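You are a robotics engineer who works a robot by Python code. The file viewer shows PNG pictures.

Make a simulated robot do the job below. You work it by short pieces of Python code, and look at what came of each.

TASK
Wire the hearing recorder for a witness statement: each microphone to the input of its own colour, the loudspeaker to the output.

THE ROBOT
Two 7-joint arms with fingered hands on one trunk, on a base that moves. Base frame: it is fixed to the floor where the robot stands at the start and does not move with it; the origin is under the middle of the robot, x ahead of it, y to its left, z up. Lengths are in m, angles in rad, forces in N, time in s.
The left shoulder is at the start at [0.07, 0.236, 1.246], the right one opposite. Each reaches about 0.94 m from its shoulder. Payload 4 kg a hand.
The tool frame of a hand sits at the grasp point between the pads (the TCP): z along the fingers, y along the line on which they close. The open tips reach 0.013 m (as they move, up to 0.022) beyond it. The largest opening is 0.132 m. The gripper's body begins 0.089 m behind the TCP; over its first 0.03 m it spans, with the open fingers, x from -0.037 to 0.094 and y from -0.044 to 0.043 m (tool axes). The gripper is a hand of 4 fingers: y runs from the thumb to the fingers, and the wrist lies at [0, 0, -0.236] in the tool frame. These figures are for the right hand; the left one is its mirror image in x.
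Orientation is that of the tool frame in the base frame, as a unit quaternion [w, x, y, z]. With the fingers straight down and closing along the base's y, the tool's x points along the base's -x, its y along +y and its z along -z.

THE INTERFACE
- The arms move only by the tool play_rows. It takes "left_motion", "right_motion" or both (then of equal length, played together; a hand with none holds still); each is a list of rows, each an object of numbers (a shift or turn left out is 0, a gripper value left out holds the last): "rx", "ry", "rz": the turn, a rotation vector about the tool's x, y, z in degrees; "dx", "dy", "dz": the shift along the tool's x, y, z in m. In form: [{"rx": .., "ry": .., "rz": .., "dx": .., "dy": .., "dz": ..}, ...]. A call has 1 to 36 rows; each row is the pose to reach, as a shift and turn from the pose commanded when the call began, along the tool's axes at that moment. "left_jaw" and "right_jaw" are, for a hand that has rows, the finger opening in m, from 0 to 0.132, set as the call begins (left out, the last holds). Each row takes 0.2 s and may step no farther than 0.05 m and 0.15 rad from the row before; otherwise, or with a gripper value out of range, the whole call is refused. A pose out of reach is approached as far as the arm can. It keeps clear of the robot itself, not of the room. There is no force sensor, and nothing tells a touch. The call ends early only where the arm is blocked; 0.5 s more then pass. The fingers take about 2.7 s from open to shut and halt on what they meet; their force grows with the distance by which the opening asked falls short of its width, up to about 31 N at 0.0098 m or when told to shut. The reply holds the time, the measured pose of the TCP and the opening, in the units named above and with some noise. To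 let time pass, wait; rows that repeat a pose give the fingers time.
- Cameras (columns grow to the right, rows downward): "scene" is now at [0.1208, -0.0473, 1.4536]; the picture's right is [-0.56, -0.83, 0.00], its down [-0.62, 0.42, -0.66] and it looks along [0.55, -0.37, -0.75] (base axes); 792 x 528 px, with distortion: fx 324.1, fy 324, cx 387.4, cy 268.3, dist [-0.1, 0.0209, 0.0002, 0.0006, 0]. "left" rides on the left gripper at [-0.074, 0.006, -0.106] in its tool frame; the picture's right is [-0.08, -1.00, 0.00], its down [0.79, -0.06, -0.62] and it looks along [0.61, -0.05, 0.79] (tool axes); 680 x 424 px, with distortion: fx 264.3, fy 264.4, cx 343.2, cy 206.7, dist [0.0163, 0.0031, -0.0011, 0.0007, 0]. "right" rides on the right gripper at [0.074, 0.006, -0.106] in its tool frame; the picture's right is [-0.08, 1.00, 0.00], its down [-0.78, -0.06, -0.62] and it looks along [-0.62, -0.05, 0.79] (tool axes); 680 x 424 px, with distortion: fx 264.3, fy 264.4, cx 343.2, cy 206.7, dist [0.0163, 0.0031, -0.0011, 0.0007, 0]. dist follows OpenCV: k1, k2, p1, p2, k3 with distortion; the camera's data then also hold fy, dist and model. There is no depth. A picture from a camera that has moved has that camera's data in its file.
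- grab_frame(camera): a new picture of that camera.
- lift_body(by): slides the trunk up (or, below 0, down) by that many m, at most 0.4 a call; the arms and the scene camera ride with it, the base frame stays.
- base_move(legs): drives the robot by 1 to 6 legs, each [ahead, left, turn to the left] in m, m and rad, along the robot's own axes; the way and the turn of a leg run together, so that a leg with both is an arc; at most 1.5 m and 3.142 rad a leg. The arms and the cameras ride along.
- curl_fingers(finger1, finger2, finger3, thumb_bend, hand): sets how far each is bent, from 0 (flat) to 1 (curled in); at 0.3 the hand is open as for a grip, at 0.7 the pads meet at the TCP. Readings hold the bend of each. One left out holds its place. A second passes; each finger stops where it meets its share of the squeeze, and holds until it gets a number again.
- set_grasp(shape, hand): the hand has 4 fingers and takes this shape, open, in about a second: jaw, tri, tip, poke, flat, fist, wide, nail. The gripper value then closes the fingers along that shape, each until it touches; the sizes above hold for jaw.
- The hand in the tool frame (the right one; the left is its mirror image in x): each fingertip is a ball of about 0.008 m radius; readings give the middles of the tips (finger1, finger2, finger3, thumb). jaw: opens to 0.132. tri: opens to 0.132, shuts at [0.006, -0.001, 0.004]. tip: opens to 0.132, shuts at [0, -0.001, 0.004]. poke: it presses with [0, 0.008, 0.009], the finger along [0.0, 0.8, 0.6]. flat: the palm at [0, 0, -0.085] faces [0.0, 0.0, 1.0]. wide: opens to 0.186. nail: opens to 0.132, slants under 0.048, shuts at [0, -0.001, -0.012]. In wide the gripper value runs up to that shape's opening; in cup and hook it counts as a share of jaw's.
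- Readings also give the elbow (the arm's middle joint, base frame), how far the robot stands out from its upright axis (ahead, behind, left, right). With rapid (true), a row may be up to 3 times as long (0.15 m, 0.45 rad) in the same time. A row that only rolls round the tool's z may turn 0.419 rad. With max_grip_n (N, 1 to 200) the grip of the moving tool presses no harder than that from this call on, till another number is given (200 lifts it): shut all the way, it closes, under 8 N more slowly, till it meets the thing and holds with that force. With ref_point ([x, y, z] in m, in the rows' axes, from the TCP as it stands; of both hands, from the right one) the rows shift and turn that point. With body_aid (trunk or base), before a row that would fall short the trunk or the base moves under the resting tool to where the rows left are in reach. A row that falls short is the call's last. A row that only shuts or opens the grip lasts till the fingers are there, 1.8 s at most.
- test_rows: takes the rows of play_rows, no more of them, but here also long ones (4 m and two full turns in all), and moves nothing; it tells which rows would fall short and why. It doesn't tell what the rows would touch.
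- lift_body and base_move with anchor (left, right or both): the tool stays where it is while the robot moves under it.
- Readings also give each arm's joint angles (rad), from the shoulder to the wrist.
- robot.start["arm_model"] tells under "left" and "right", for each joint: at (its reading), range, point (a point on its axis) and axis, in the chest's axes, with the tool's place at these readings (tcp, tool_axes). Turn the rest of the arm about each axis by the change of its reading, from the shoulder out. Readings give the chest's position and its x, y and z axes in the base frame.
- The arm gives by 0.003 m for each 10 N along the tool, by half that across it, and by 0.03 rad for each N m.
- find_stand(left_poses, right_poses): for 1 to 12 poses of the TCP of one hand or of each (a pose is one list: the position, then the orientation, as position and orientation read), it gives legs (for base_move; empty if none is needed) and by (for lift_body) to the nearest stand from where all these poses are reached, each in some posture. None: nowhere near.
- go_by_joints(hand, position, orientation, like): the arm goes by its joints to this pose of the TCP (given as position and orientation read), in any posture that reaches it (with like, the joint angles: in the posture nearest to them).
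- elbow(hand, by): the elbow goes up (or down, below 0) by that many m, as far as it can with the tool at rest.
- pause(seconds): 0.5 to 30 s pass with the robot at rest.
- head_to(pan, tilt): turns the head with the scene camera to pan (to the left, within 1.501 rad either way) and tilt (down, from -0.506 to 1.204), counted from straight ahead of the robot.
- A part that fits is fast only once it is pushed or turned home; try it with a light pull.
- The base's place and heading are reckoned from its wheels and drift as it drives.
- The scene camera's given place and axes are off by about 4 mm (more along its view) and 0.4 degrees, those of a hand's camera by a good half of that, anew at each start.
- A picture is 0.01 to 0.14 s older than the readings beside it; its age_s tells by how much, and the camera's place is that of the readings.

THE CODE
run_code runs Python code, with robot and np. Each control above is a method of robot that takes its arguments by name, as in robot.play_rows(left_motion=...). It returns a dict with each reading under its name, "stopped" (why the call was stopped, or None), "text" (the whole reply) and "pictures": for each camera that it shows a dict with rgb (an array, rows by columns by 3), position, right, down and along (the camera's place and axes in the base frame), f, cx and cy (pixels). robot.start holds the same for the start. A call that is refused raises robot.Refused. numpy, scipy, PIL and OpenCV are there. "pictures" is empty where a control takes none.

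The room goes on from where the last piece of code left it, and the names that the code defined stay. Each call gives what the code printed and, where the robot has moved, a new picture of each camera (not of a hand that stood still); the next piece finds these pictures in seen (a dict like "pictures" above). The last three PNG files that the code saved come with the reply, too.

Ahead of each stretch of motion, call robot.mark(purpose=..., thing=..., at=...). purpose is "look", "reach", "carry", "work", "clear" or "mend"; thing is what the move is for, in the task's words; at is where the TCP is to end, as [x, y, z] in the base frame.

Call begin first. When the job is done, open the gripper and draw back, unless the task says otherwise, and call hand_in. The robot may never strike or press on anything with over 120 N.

Request:
begin()

```text
The code runs in /workdir/runs/start0.
time: 0.0
left_position: [0.5603, -0.0285, 1.06]
left_orientation: [0.0, 0.0, 1.0, 0.002]
left_width: 0.132
left_shape: jaw
left_bend: [0.3, 0.3, 0.3, 0.3]
left_fingertips: [[-0.0229, 0.0738, 0.0047], [0.0002, 0.0738, 0.005], [0.0225, 0.0742, 0.0049], [-0.0001, -0.0763, 0.0038]]
left_joint angles: [2.039, 0.012, -1.895, 1.311, -1.389, 0.529, -1.873]
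left_elbow: [0.3868, 0.2092, 1.392]
right_position: [0.4401, -0.5149, 1.0577]
right_orientation: [-0.001, 0.0, 1.0, 0.0]
right_width: 0.1319
right_shape: jaw
right_bend: [0.3, 0.3, 0.3, 0.3]
right_fingertips: [[0.0229, 0.0741, 0.0054], [-0.0002, 0.0741, 0.0047], [-0.0227, 0.0742, 0.0049], [0.0, -0.0751, 0.0037]]
right_joint angles: [-0.269, 2.108, 0.176, 1.787, -1.319, 0.471, 0.4]
right_elbow: [0.1474, -0.5298, 1.4124]
trunk travel left (down, up): [-0.725, 0.215]
robot x, y, heading: [-0.0037, 0.003, 0.003]
stands out: [0.66, 0.288, 0.299, 0.613]
chest position: [0.0037, -0.0025, 1.245]
chest axes: [[1.0, 0.0, -0.0034], [0.0, 1.0, 0.002], [0.0034, -0.002, 1.0]]
head pan, tilt: [-0.593, 0.84]
at 0 s; pictures: scene, right, left
```

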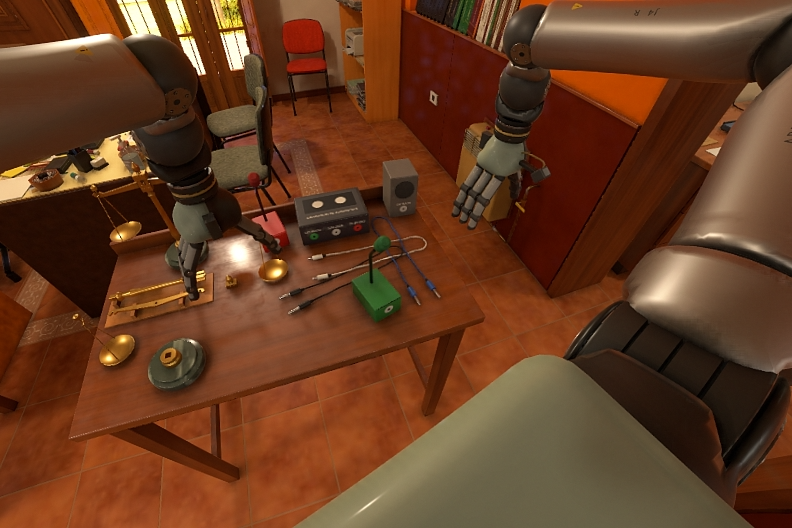

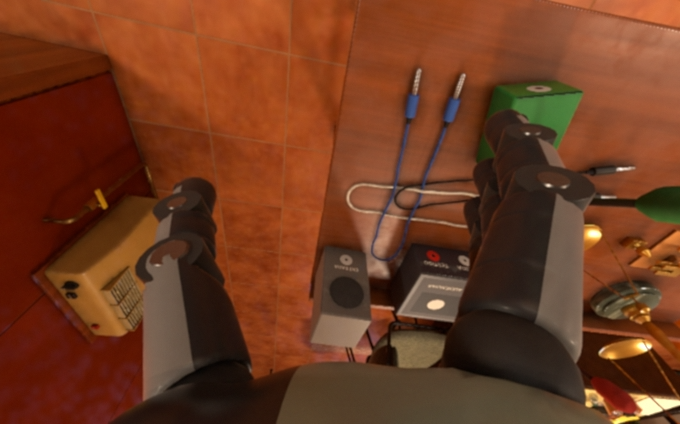

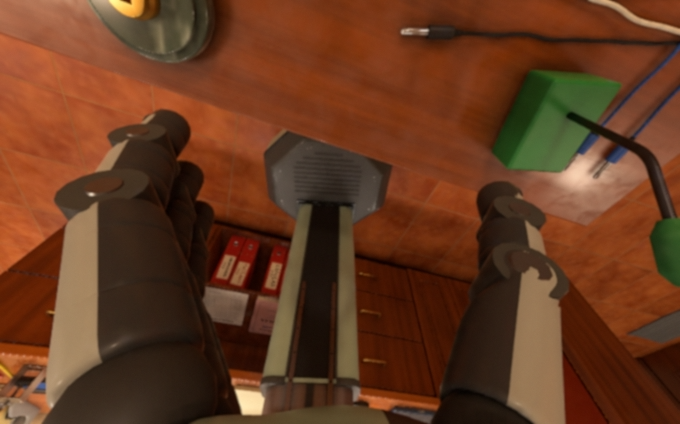

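```python
import cv2, os
from PIL import Image
S=robot.start
print(S.keys())
for k,v in S['pictures'].items():
    print(k,{a:b for a,b in v.items() if a!='rgb'})
print(S['arm_model'])
def crop(p,x0,y0,x1,y1,s,name):
    im=p['rgb'] if isinstance(p,dict) else p
    c=cv2.resize(im[y0:y1,x0:x1],None,fx=s,fy=s,interpolation=cv2.INTER_CUBIC)
    Image.fromarray(c).save(name)
crop(S['pictures']['scene'],230,140,490,340,5,'a.png')
crop(S['pictures']['right'],290,40,680,380,3,'b.png')
```

```text
dict_keys(['stopped', 'text', 'time', 'left_position', 'left_orientation', 'left_width', 'left_shape', 'left_bend', 'left_fingertips', 'left_joint angles', 'left_elbow', 'right_position', 'right_orientation', 'right_width', 'right_shape', 'right_bend', 'right_fingertips', 'right_joint angles', 'right_elbow', 'trunk travel left (down, up)', 'robot x, y, heading', 'stands out', 'chest position', 'chest axes', 'head pan, tilt', 'pictures', 'arm_model'])
scene {'position': array([ 0.1208, -0.0473,  1.4536]), 'right': array([-5.590e-01, -8.292e-01,  2.000e-04]), 'down': array([-0.6198,  0.4176, -0.6644]), 'along': array([ 0.5508, -0.3715, -0.7473]), 'f': 324.1, 'cx': 387.4, 'cy': 268.3, 'fy': 324.0, 'dist': array([-0.1   ,  0.0209,  0.0002,  0.0006,  0.    ]), 'model': 'radial', 'age_s': 0.024}
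right {'position': array([ 0.3657, -0.5096,  1.1623]), 'right': array([0.077 , 0.997 , 0.0021]), 'down': array([ 0.7843, -0.0619,  0.6173]), 'along': array([ 0.6156, -0.0459, -0.7868]), 'f': 264.3, 'cx': 343.2, 'cy': 206.7, 'fy': 264.4, 'dist': array([ 0.0163,  0.0031, -0.0011,  0.0007,  0.    ]), 'model': 'radial', 'age_s': 0.049}
left {'position': array([ 0.6332, -0.0226,  1.1649]), 'right': array([ 0.0757, -0.9971, -0.0013]), 'down': array([-0.7847, -0.0604,  0.6169]), 'along': array([-0.6153, -0.0457, -0.787 ]), 'f': 264.3, 'cx': 343.2, 'cy': 206.7, 'fy': 264.4, 'dist': array([ 0.0163,  0.0031, -0.0011,  0.0007,  0.    ]), 'model': 'radial', 'age_s': 0.055}
{'left': {'at': [2.03785, 0.01274, -1.89543, 1.30987, -1.38963, 0.52971, -1.87239], 'range': [[-1.15192, 2.96706], [-0.40143, 2.56563], [-2.56563, 2.56563], [0.03491, 2.51327], [-1.46608, 1.46608], [-2.00713, 2.00713], [-3.00197, 3.00197]], 'point': [[0.0658, 0.1647, 0.0002], [0.0658, 0.238, 0.0], [0.1587, 0.2394, 0.0473], [0.3803, 0.213, 0.1487], [0.5125, -0.0346, 0.1225], [0.5508, -0.0231, 0.055], [0.5511, -0.0232, 0.0]], 'axis': [[0.0, -1.0, 0.002], [-0.4532, 0.0018, 0.8914], [-0.8913, -0.0137, -0.4531], [0.4259, 0.3172, -0.8474], [-0.8211, -0.2578, -0.5092], [-0.297, 0.9549, -0.0045], [-0.0058, 0.0029, 1.0]], 'slides': [False, False, False, False, False, False, False], 'tcp': [0.5521, -0.0237, -0.1814], 'tool_axes': [[-1.0, 0.0001, -0.0058], [0.0001, 1.0, -0.0029], [0.0058, -0.0029, -1.0]]}, 'right': {'at': [-0.2693, 2.10766, 0.17663, 1.78757, -1.31947, 0.47211, 0.39985], 'range': [[-1.15192, 2.96706], [-0.40143, 2.56563], [-2.56563, 2.56563], [0.03491, 2.51327], [-1.46608, 1.46608], [-2.00713, 2.00713], [-3.00197, 3.00197]], 'point': [[0.0658, -0.1598, 0.0008], [0.0658, -0.233, 0.001], [0.0798, -0.3225, 0.0526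], [0.1435, -0.5283, 0.1694], [0.417, -0.4778, 0.123], [0.4313, -0.5109, 0.0533], [0.4316, -0.5111, -0.0017]], 'axis': [[0.0, -1.0, 0.002], [-0.9649, 0.0005, 0.2628], [0.1344, -0.8583, 0.4952], [0.0528, 0.5053, 0.8614], [0.344, -0.819, 0.4593], [0.9212, 0.3891, 0.0039], [0.0056, -0.0032, -1.0]], 'slides': [False, False, False, False, False, False, False], 'tcp': [0.4326, -0.5117, -0.183], 'tool_axes': [[-1.0, 0.0002, -0.0056], [0.0002, 1.0, -0.0032], [0.0056, -0.0032, -1.0]]}}
at 0 s; pictures: a.png, b.png
```

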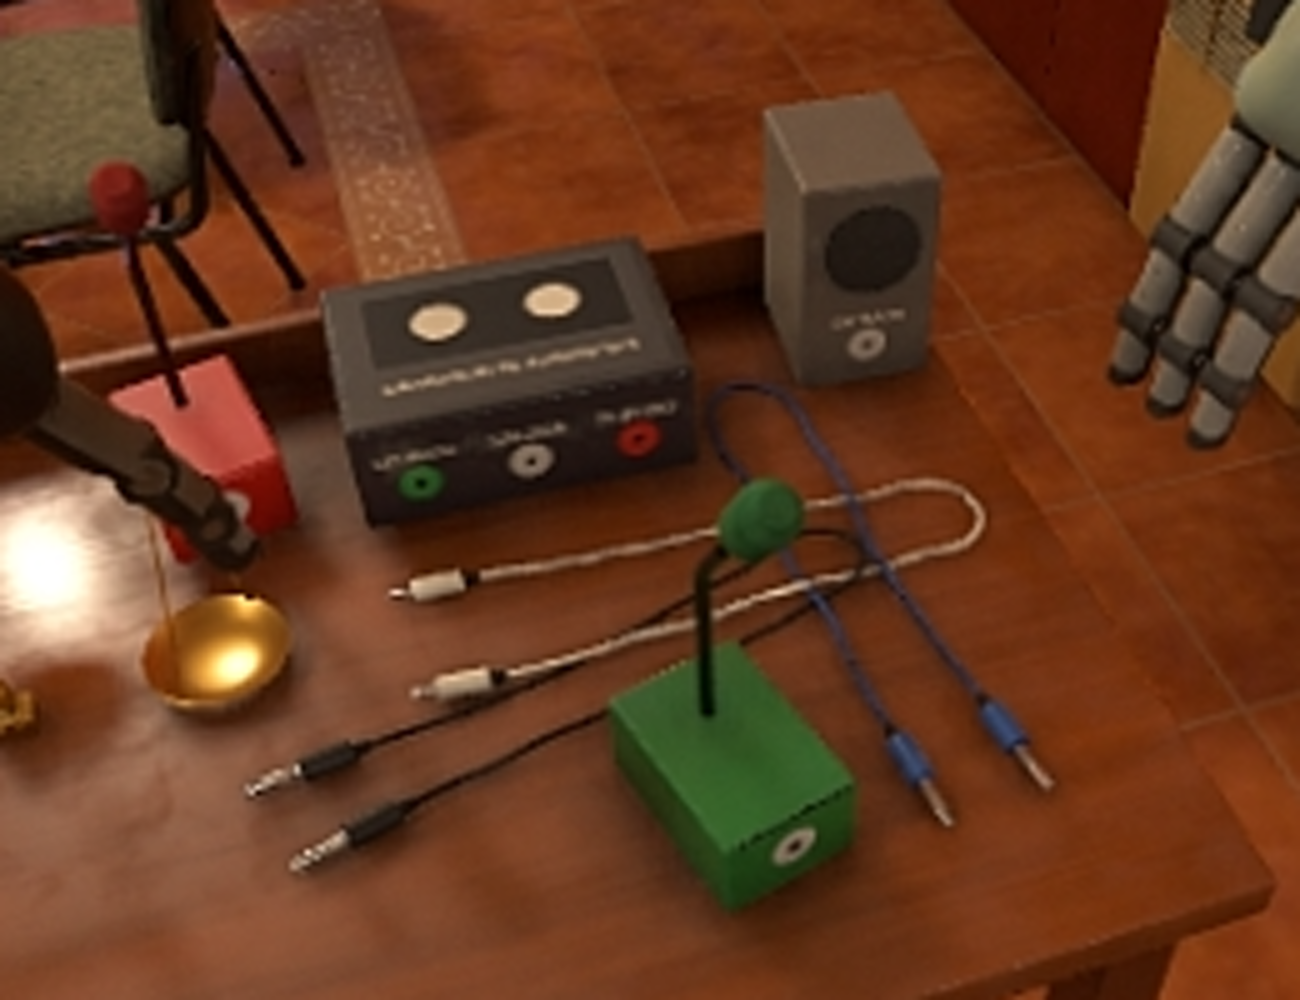

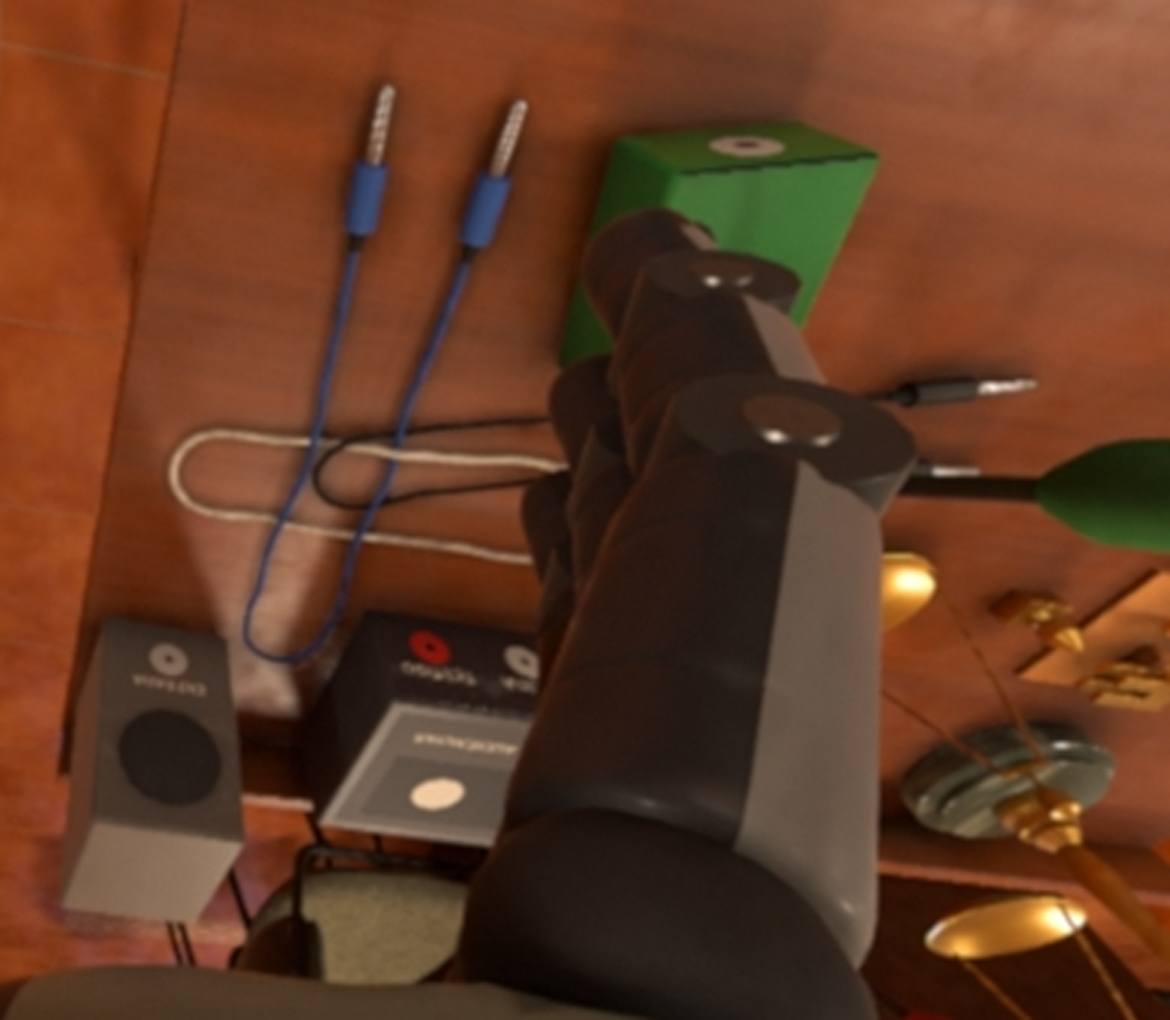

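```python
from scipy.spatial.transform import Rotation as Rot
np.set_printoptions(precision=4,suppress=True,linewidth=160)
def Kof(p): return np.array([[p['f'],0,p['cx']],[0,p['fy'],p['cy']],[0,0,1.]])
def Rof(p):
    M=np.array([p['right'],p['down'],p['along']]).T
    u,s,vt=np.linalg.svd(M); return u@vt
def ray(p,u,v):
    n=cv2.undistortPointsIter(np.array([[[u,v]]],float),Kof(p),np.array(p['dist'],float),None,None,(3,50,1e-9))[0,0]
    d=Rof(p)@np.array([n[0],n[1],1.]); return np.array(p['position'],float),d/np.linalg.norm(d)
def proj(p,X):
    X=np.atleast_2d(np.array(X,float))
    c=(X-p['position'])@Rof(p)
    uv,_=cv2.projectPoints(c,np.zeros(3),np.zeros(3),Kof(p),np.array(p['dist'],float))
    return uv[:,0,:].squeeze()
def onz(p,u,v,z):
    o,d=ray(p,u,v); return o+d*(z-o[2])/d[2]
def onplane(p,u,v,P,n):
    o,d=ray(p,u,v); return o+d*np.dot(np.array(P)-o,n)/np.dot(d,n)
def tri(*obs):
    A=np.zeros((3,3));b=np.zeros(3);rs=[]
    for p,u,v in obs:
        o,d=ray(p,u,v);M=np.eye(3)-np.outer(d,d);A+=M;b+=M@o;rs.append((o,M))
    X=np.linalg.solve(A,b)
    return X,[round(float(np.linalg.norm(M@(X-o))),4) for o,M in rs]
sc=S['pictures']['scene'];rc=S['pictures']['right'];lc=S['pictures']['left']
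def A(x,y): return (sc,230+(x+.5)/5-.5,140+(y+.5)/5-.5)
def B(x,y): return (rc,290+(x+.5)/3-.5,40+(y+.5)/3-.5)
pts={'blueRtip':(A(1050,787),B(389,87)),'blueLtip':(A(950,825),B(522,102)),
'blueR bodyfront':(A(1015,745),B(372,165)),'blueR bodyback':(A(988,707),B(361,234)),
'blueL bodyfront':(A(920,778),B(495,177)),'blueL bodyback':(A(897,738),B(476,245)),
'greenmic sock':(A(795,847),B(747,146)),'spk sock':(A(867,345),B(168,659)),'red in':(A(639,438),B(428,648)),'out':(A(531,461),B(522,661)),
'blk1 tip':(A(292,867),B(1036,383)),'blk2tip':(A(247,793),B(978,471)),
'gm top FL':(A(727,850),B(877,155)),'gm top FR':(A(855,782),B(680,175)),'gm bot FR':(A(855,840),B(620,138)),'gm bot FL':(A(733,908),B(803,123)),
'spk top FL':(A(803,193),B(243,838)),'spk top FR':(A(940,176),B(90,822)),'rec top FR':(A(693,365),B(397,703)),'rec top BR':(A(640,238),B(322,824)),'knob':(A(552,300),B(437,793)),
}
for k,v in pts.items(): print(k,*tri(*v))
crop(lc,380,0,680,200,4,'a.png')
crop(sc,60,150,330,400,4,'b.png')
```

```text
blueRtip [ 0.4421 -0.4221  0.8091] [0.0026, 0.0026]
blueLtip [ 0.4525 -0.3676  0.8078] [0.0026, 0.0026]
blueR bodyfront [ 0.4727 -0.4255  0.8071] [0.0032, 0.0032]
blueR bodyback [ 0.5003 -0.4285  0.8086] [0.002, 0.002]
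blueL bodyfront [ 0.4822 -0.3725  0.8078] [0.0036, 0.0036]
blueL bodyback [ 0.5093 -0.3769  0.8097] [0.0022, 0.0022]
greenmic sock [ 0.4699 -0.288   0.8328] [0.0024, 0.0024]
spk sock [ 0.7562 -0.5345  0.8293] [0.002, 0.002]
red in [ 0.7567 -0.3723  0.8316] [0.0025, 0.0025]
out [ 0.7749 -0.3113  0.8308] [0.0028, 0.0028]
blk1 tip [ 0.6052 -0.0901  0.8106] [0.003, 0.003]
blk2tip [ 0.6591 -0.0882  0.8107] [0.0028, 0.0028]
gm top FL [ 0.4721 -0.2538  0.8539] [0.0036, 0.0036]
gm top FR [ 0.4718 -0.3228  0.8543] [0.0027, 0.0027]
gm bot FR [ 0.4704 -0.3241  0.8078] [0.0031, 0.0031]
gm bot FL [ 0.4702 -0.2538  0.8102] [0.0026, 0.0026]
spk top FL [ 0.7736 -0.4971  0.9414] [0.0027, 0.0027]
spk top FR [ 0.749  -0.5758  0.9404] [0.0006, 0.0006]
rec top FR [ 0.7451 -0.4038  0.8796] [0.0018, 0.0018]
rec top BR [ 0.8674 -0.4408  0.8812] [0.0016, 0.0016]
knob [ 0.845  -0.3677  0.8772] [0.0029, 0.0029]
at 0 s; pictures: a.png, b.png
```

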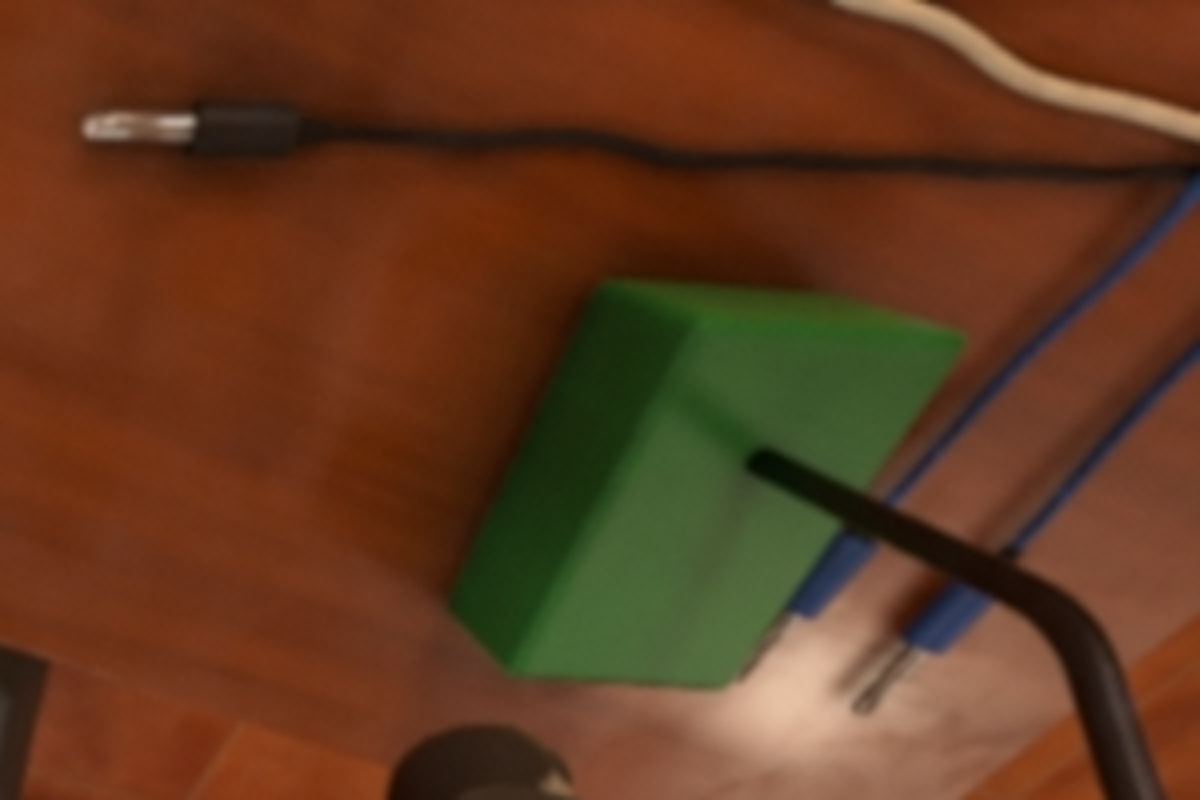

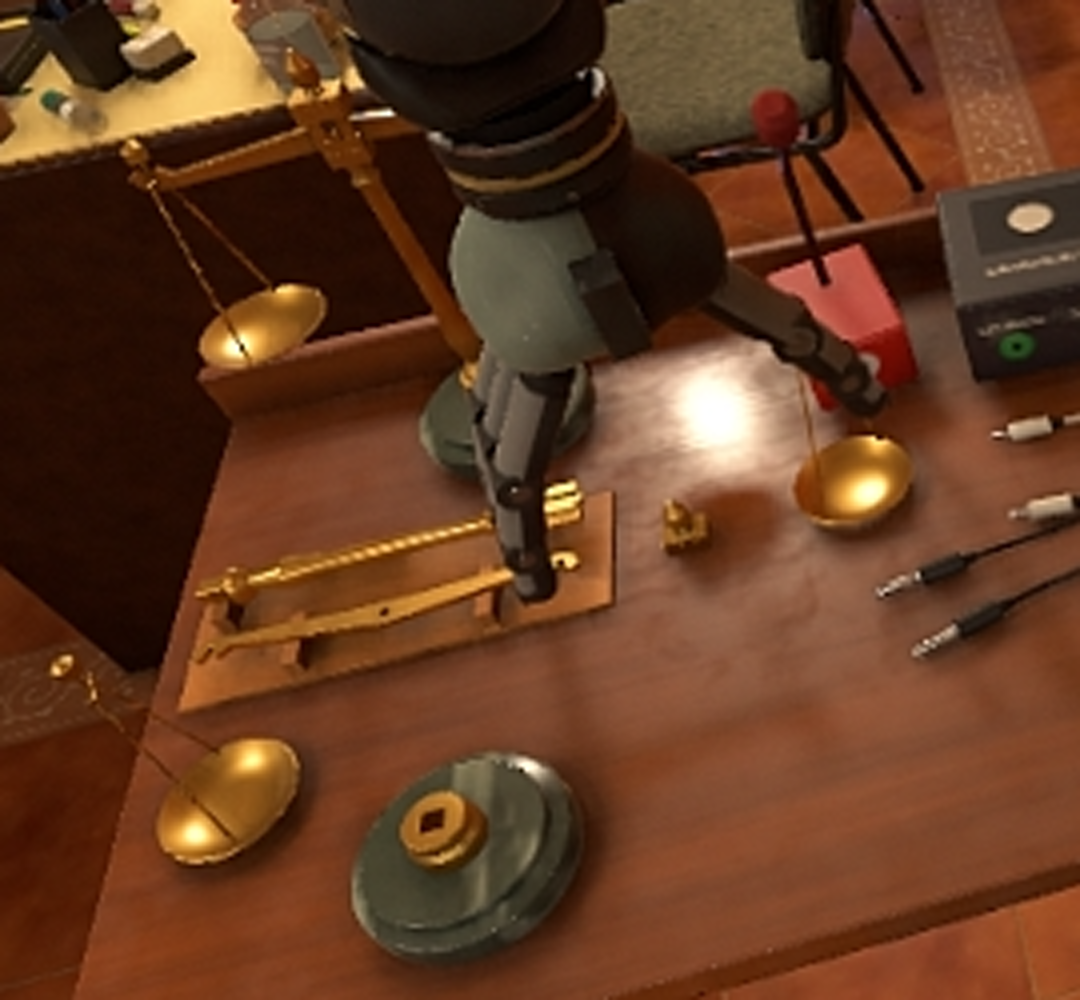

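```python
def avg(cam,n=6):
    ps=[robot.grab_frame(camera=cam)['pictures'][cam] for _ in range(n)]
    p=dict(ps[-1]); p['rgb']=np.clip(np.mean([q['rgb'].astype(float) for q in ps],0)+.5,0,255).astype(np.uint8)
    for k in ('position','right','down','along'): p[k]=np.mean([q[k] for q in ps],0)
    p['spread']=np.std([q['position'] for q in ps],0)
    return p
def ortho(p,z,xr=(0.3,1.05),yr=(-0.7,0.45),ppm=1200,name='a.png',grid=0.1,gamma=0.8):
    H=int((xr[1]-xr[0])*ppm);W=int((yr[1]-yr[0])*ppm)
    X,Y=np.meshgrid(xr[1]-np.arange(H)/ppm,yr[1]-np.arange(W)/ppm,indexing='ij')
    P=np.stack([X,Y,np.full_like(X,z)],-1).reshape(-1,3)
    c=(P-p['position'])@Rof(p); x=c[:,0]/c[:,2];y=c[:,1]/c[:,2];r2=x*x+y*y
    k1,k2,p1,p2,k3=p['dist'];f=1+k1*r2+k2*r2*r2+k3*r2**3
    u=p['f']*(x*f+2*p1*x*y+p2*(r2+2*x*x))+p['cx'];v=p['fy']*(y*f+p1*(r2+2*y*y)+2*p2*x*y)+p['cy']
    u[c[:,2]<0.01]=-9
    im=cv2.remap(p['rgb'],u.reshape(H,W).astype(np.float32),v.reshape(H,W).astype(np.float32),cv2.INTER_CUBIC)
    im=(255*(im/255.)**gamma).astype(np.uint8)
    if grid:
        ov=im.copy()
        for gx in np.arange(np.ceil(xr[0]/grid-1e-6)*grid,xr[1],grid):
            r=int(round((xr[1]-gx)*ppm));cv2.line(ov,(0,r),(W,r),(0,255,255),1);cv2.putText(im,'%.2f'%gx,(2,r-3),0,0.45,(255,255,255),1)
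        for gy in np.arange(np.ceil(yr[0]/grid-1e-6)*grid,yr[1],grid):
            r=int(round((yr[1]-gy)*ppm));cv2.line(ov,(r,0),(r,H),(0,255,255),1);cv2.putText(im,'%.2f'%gy,(r+2,12),0,0.45,(255,255,255),1)
        im=cv2.addWeighted(im,0.75,ov,0.25,0)
    if name: Image.fromarray(im).save(name)
    return im
sc0=avg('scene');rc0=avg('right');lc0=avg('left')
for p in (sc0,rc0,lc0): print(p['position'],p['along'],p['spread'])
ortho(sc0,0.807)
crop(sc0,240,160,430,300,7,'b.png')
ortho(rc0,0.807,name='c.png')
```

```text
[ 0.1208 -0.0473  1.4536] [ 0.5508 -0.3715 -0.7473] [0. 0. 0.]
[ 0.3657 -0.5096  1.1623] [ 0.6156 -0.0459 -0.7868] [0. 0. 0.]
[ 0.6332 -0.0226  1.1649] [-0.6153 -0.0457 -0.787 ] [0. 0. 0.]
at 0 s; pictures: a.png, b.png, c.png
```

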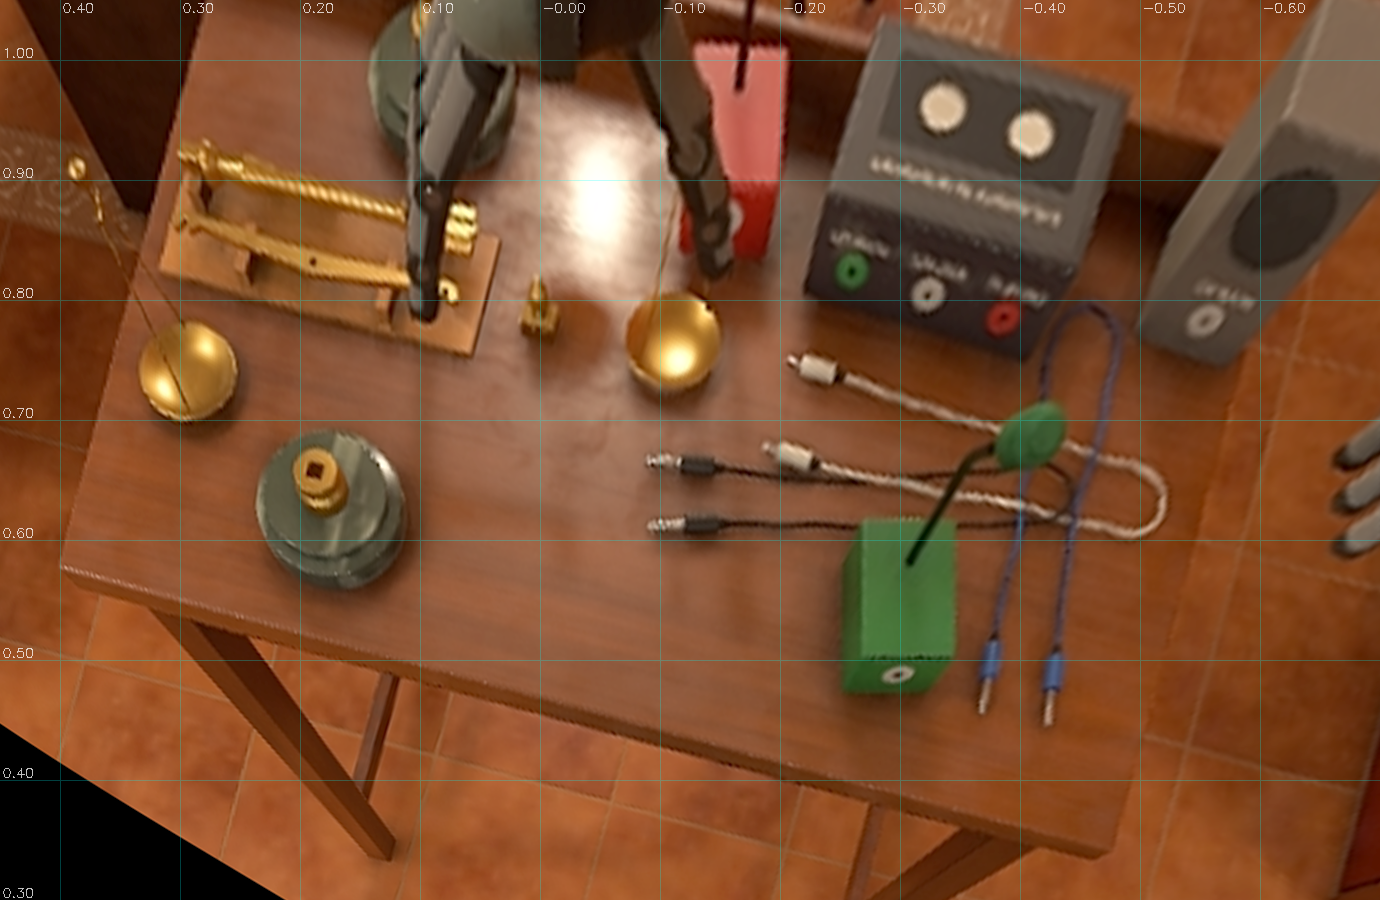

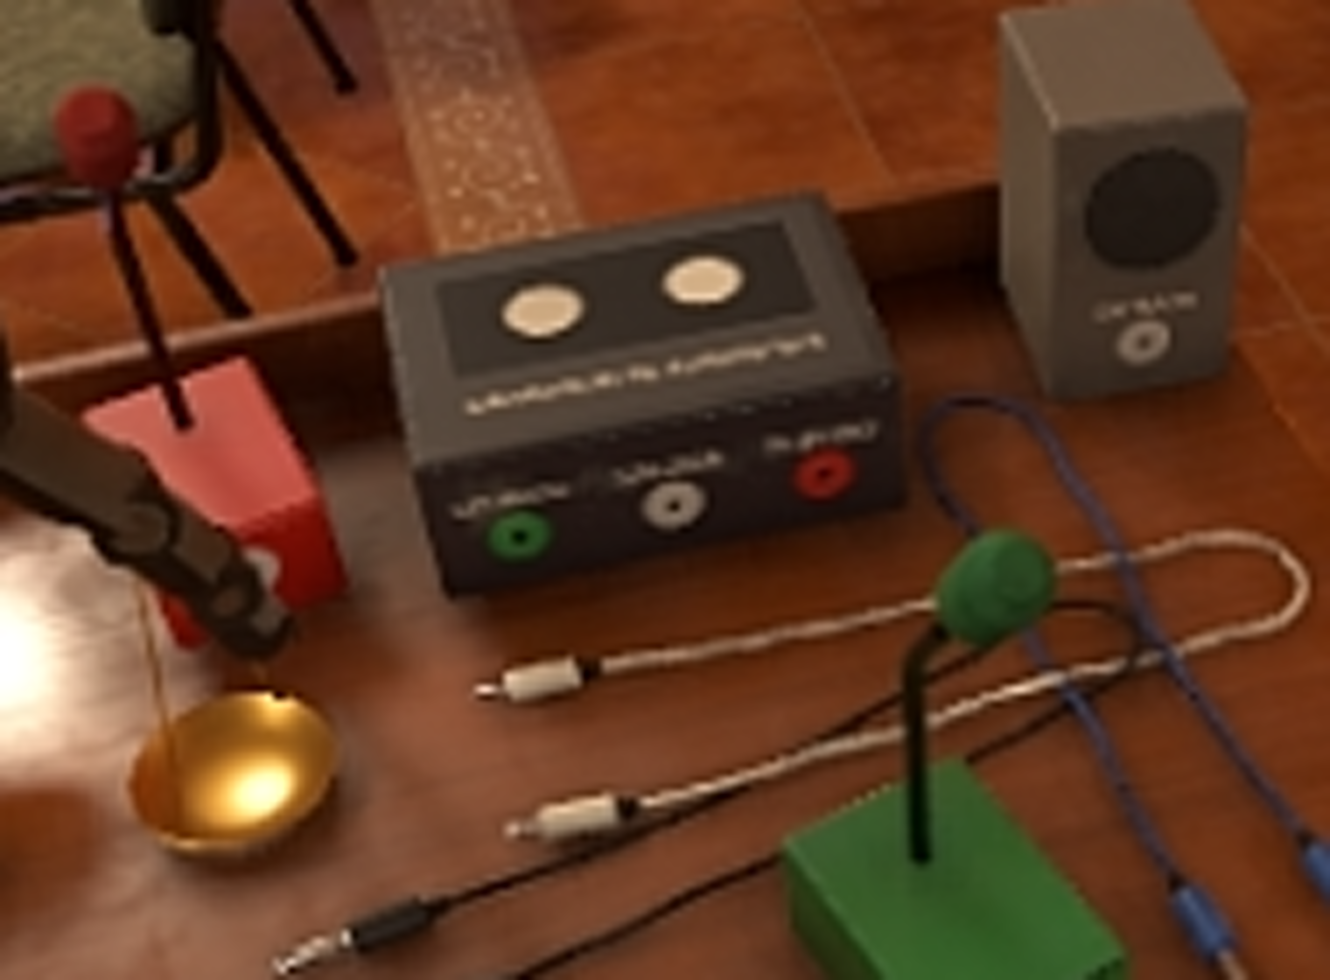

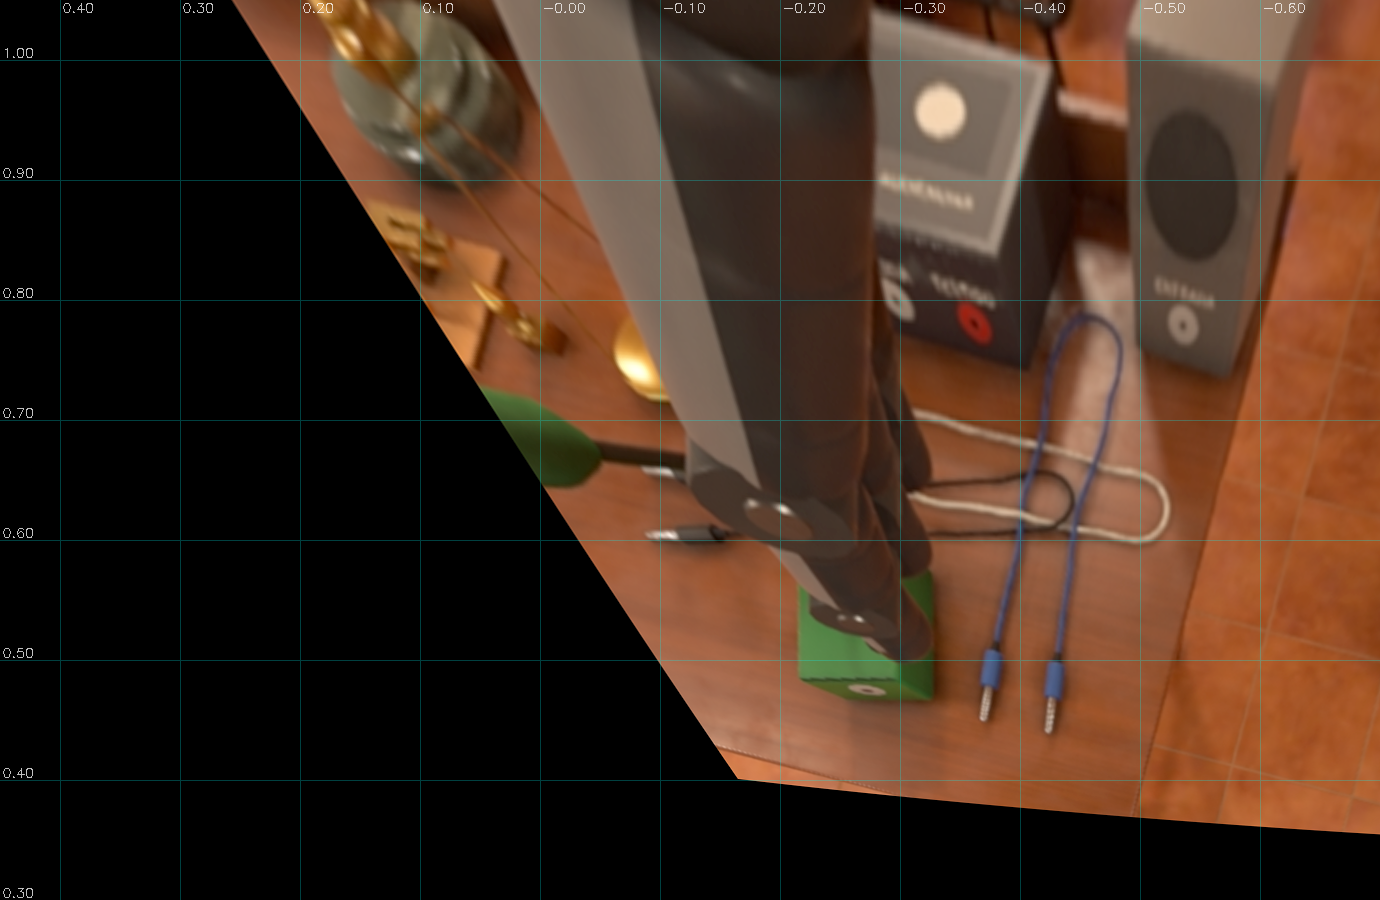

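```python
def g(im,gm=0.7): return (255*(im/255.)**gm).astype(np.uint8)
def zoom(p,x0,y0,x1,y1,s,name=None,gm=0.75,step=10,marks=None):
    im=p['rgb'] if isinstance(p,dict) else p
    c=g(cv2.resize(im[y0:y1,x0:x1],None,fx=s,fy=s,interpolation=cv2.INTER_CUBIC),gm).copy()
    for x in range((x0//step+1)*step,x1,step):
        X=int((x-x0+.5)*s);cv2.line(c,(X,0),(X,6),(255,255,0),1);cv2.putText(c,str(x),(X-12,18),0,0.38,(255,255,0),1)
    for y in range((y0//step+1)*step,y1,step):
        Y=int((y-y0+.5)*s);cv2.line(c,(0,Y),(6,Y),(255,255,0),1);cv2.putText(c,str(y),(8,Y+4),0,0.38,(255,255,0),1)
    if marks is not None:
        for m in np.atleast_2d(marks):
            cv2.drawMarker(c,(int(round((m[0]-x0+.5)*s-.5)),int(round((m[1]-y0+.5)*s-.5))),(0,255,255),cv2.MARKER_CROSS,9,1)
    if name: Image.fromarray(c).save(name)
    return c
zoom(rc0,335,160,485,280,8,'a.png')
zoom(rc0,560,150,680,424,4,'b.png',step=20)
zoom(lc0,480,0,680,330,3,'c.png',step=20)
def L(x,y): return (lc0,380+(x+.5)/4-.5,(y+.5)/4-.5)
print('neck foot',tri(A(708,714),L(757,460)))
print('neck bend',tri(A(708,572),L(1070,610)))
print('head root',tri(A(725,548),B(1037,490),(lc0,668,218)))
print('blk tip',tri(A(292,867),B(1036,383),L(84,127)),tri(B(1036,383),L(84,127)))
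print('blueRtip',tri(B(389,87),L(858,710)))
print('gm top FL',tri(B(877,155),L(512,673)),'FR',tri(B(680,175),L(725,686)),'botFL',tri(B(803,123),L(449,605)))
```

```text
neck foot (array([ 0.5455, -0.2877,  0.8567]), [0.0006, 0.0006])
neck bend (array([ 0.5454, -0.2915,  0.951 ]), [0.0003, 0.0003])
head root (array([ 0.5137, -0.287 ,  0.9962]), [0.0048, 0.0041, 0.005])
blk tip (array([ 0.6069, -0.089 ,  0.8087]), [0.0029, 0.0036, 0.0012]) (array([ 0.6062, -0.088 ,  0.8061]), [0.0019, 0.0019])
blueRtip (array([ 0.441 , -0.4239,  0.8095]), [0.0016, 0.0016])
gm top FL (array([ 0.47  , -0.2548,  0.8519]), [0.0011, 0.0011]) FR (array([ 0.4707, -0.3247,  0.854 ]), [0.0018, 0.0018]) botFL (array([ 0.4708, -0.2529,  0.8054]), [0.0022, 0.0022])
at 0 s; pictures: a.png, b.png, c.png
```

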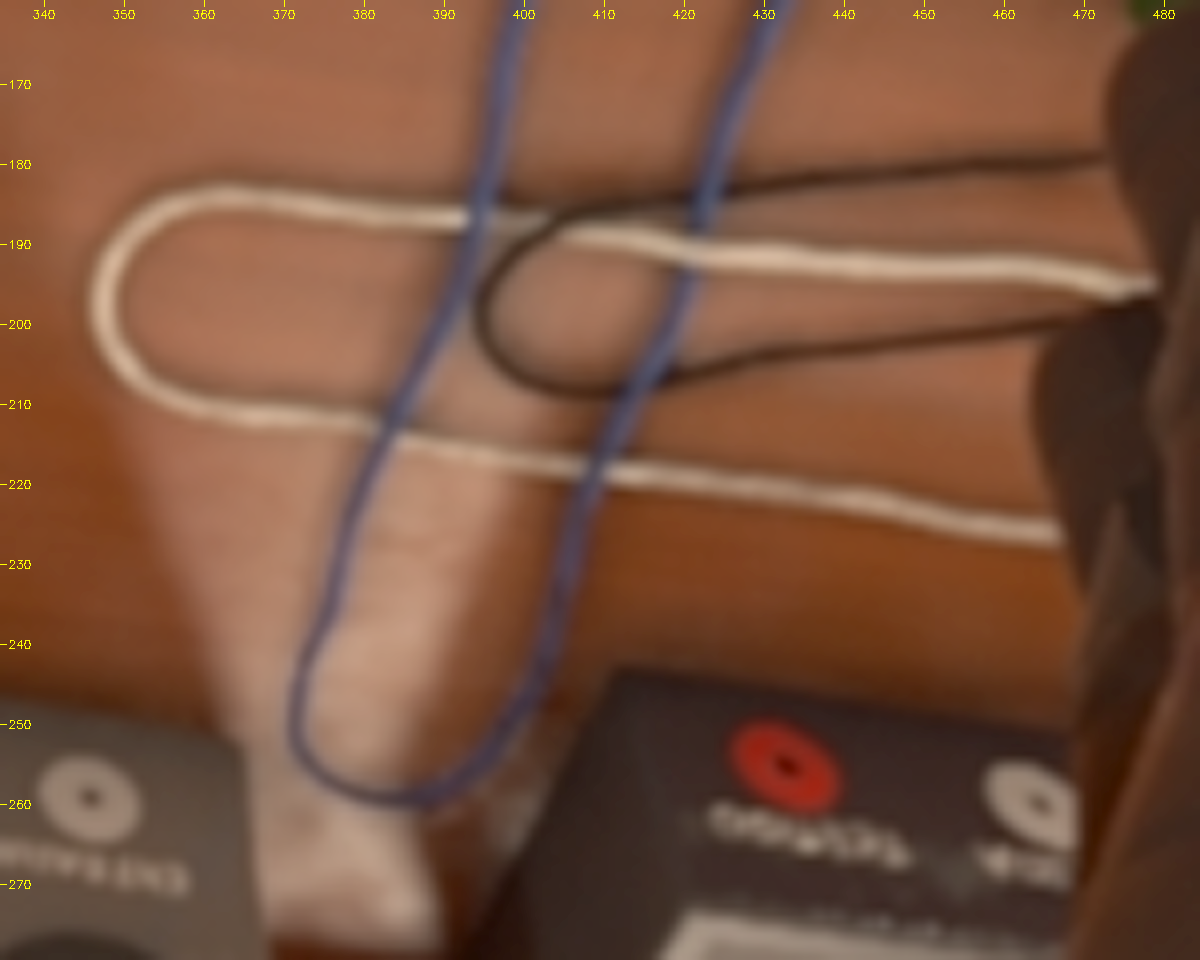

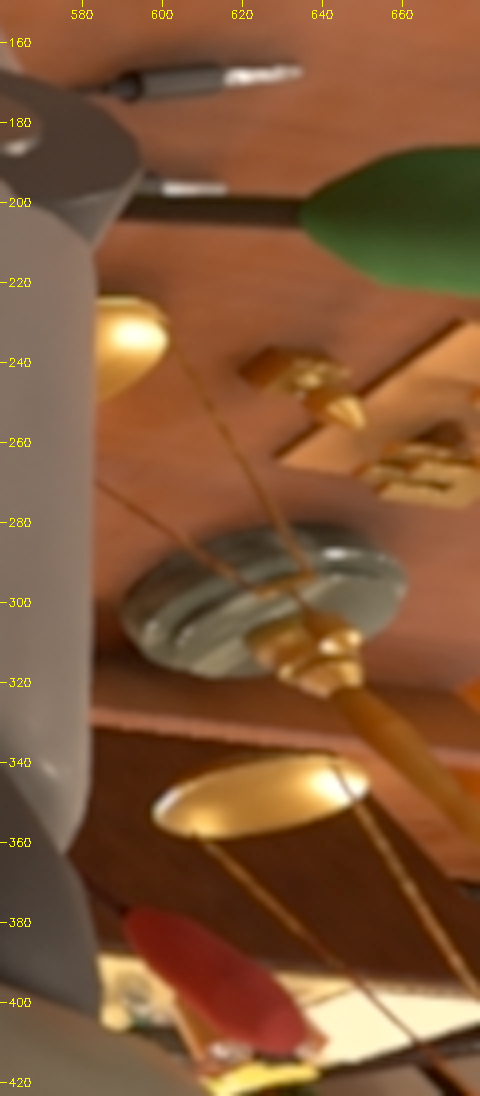

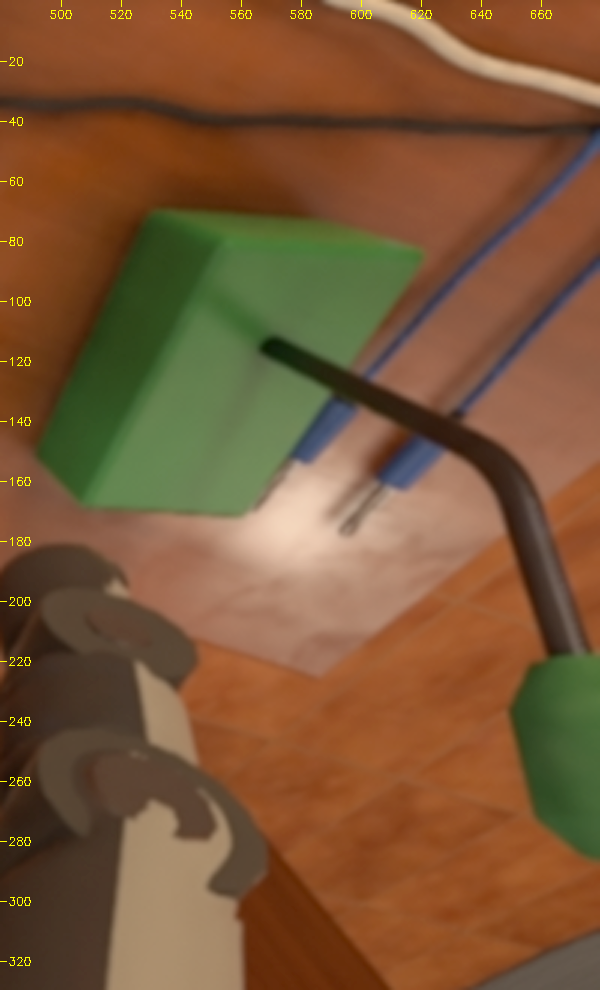

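```python
from scipy.optimize import least_squares
AM=S['arm_model']
def q2R(q): return Rot.from_quat([q[1],q[2],q[3],q[0]]).as_matrix()
def R2q(R):
    q=Rot.from_matrix(R).as_quat(); return [float(q[3]),float(q[0]),float(q[1]),float(q[2])]
def orth(M):
    u,s,vt=np.linalg.svd(M); return u@vt
def rv(v): return Rot.from_rotvec(v).as_matrix()
def fk(h,q,chest):
    m=AM[h];R=np.eye(3);t=np.zeros(3);pts=[]
    for i in range(7):
        a=np.array(m['axis'][i]);a/=np.linalg.norm(a);p=np.array(m['point'][i])
        pts.append(R@p+t)
        Ri=rv(a*(q[i]-m['at'][i])); t=R@(p-Ri@p)+t; R=R@Ri
    cp,cR=chest
    return cp+cR@(R@np.array(m['tcp'])+t), cR@R@orth(np.array(m['tool_axes']).T), cp+np.array(pts)@cR.T
def chest_of(r): return np.array(r['chest position']),orth(np.array(r['chest axes']).T)
for h in ('left','right'):
    p,R,pts=fk(h,S[h+'_joint angles'],chest_of(S));print(h,p,R2q(R));print(pts)
robot.mark(purpose='reach',thing='plug of the white lead',at=[0.745,-0.23,0.815])
r=robot.set_grasp(shape='nail',hand='right');print(r['text'])
```

```text
left [ 0.555  -0.0264  1.0621] [0.002016889248272851, 0.0014213090028873763, 0.9999968797156299, -0.00039063727728540606]
[[ 0.0695  0.1622  1.2453]
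 [ 0.0695  0.2355  1.2453]
 [ 0.1625  0.2367  1.2923]
 [ 0.3843  0.2099  1.3932]
 [ 0.516  -0.0378  1.3661]
 [ 0.5542 -0.0263  1.2985]
 [ 0.5544 -0.0263  1.2435]]
right [ 0.4359 -0.5143  1.0596] [0.001531287551895815, 0.00042407535974832775, 0.9999979525080837, -0.001253115383085673]
[[ 0.0695 -0.1623  1.2453]
 [ 0.0695 -0.2355  1.2453]
 [ 0.0837 -0.3251  1.2967]
 [ 0.1477 -0.5311  1.413 ]
 [ 0.4211 -0.4807  1.3657]
 [ 0.4352 -0.5137  1.2959]
 [ 0.4354 -0.5139  1.2409]]
time: 0.9
left_position: [0.56, -0.0286, 1.0602]
left_orientation: [0.0, 0.0, 1.0, 0.002]
left_width: 0.132
left_shape: jaw
left_bend: [0.3, 0.3, 0.3, 0.3]
left_fingertips: [[-0.0229, 0.0738, 0.0047], [0.0002, 0.0738, 0.005], [0.0225, 0.0742, 0.0049], [-0.0001, -0.0763, 0.0038]]
left_joint angles: [2.039, 0.012, -1.895, 1.309, -1.391, 0.531, -1.873]
left_elbow: [0.3868, 0.2092, 1.392]
right_position: [0.4397, -0.5149, 1.0574]
right_orientation: [-0.001, 0.0, 1.0, 0.001]
right_width: 0.132
right_shape: nail
right_bend: [0.04, 0.3, 0.04, 0.25]
right_fingertips: [[0.0234, 0.1001, -0.0097], [-0.0002, 0.0741, 0.0047], [-0.0238, 0.1, -0.0098], [0.0001, -0.0759, 0.0036]]
right_joint angles: [-0.269, 2.107, 0.176, 1.787, -1.319, 0.473, 0.4]
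right_elbow: [0.1474, -0.5298, 1.4124]
trunk travel left (down, up): [-0.725, 0.215]
robot x, y, heading: [-0.0037, 0.003, 0.003]
stands out: [0.66, 0.288, 0.299, 0.613]
chest position: [0.0037, -0.0025, 1.245]
chest axes: [[1.0, 0.0, -0.0034], [0.0, 1.0, 0.002], [0.0034, -0.002, 1.0]]
head pan, tilt: [-0.593, 0.84]
at 1 s; pictures: scene
```

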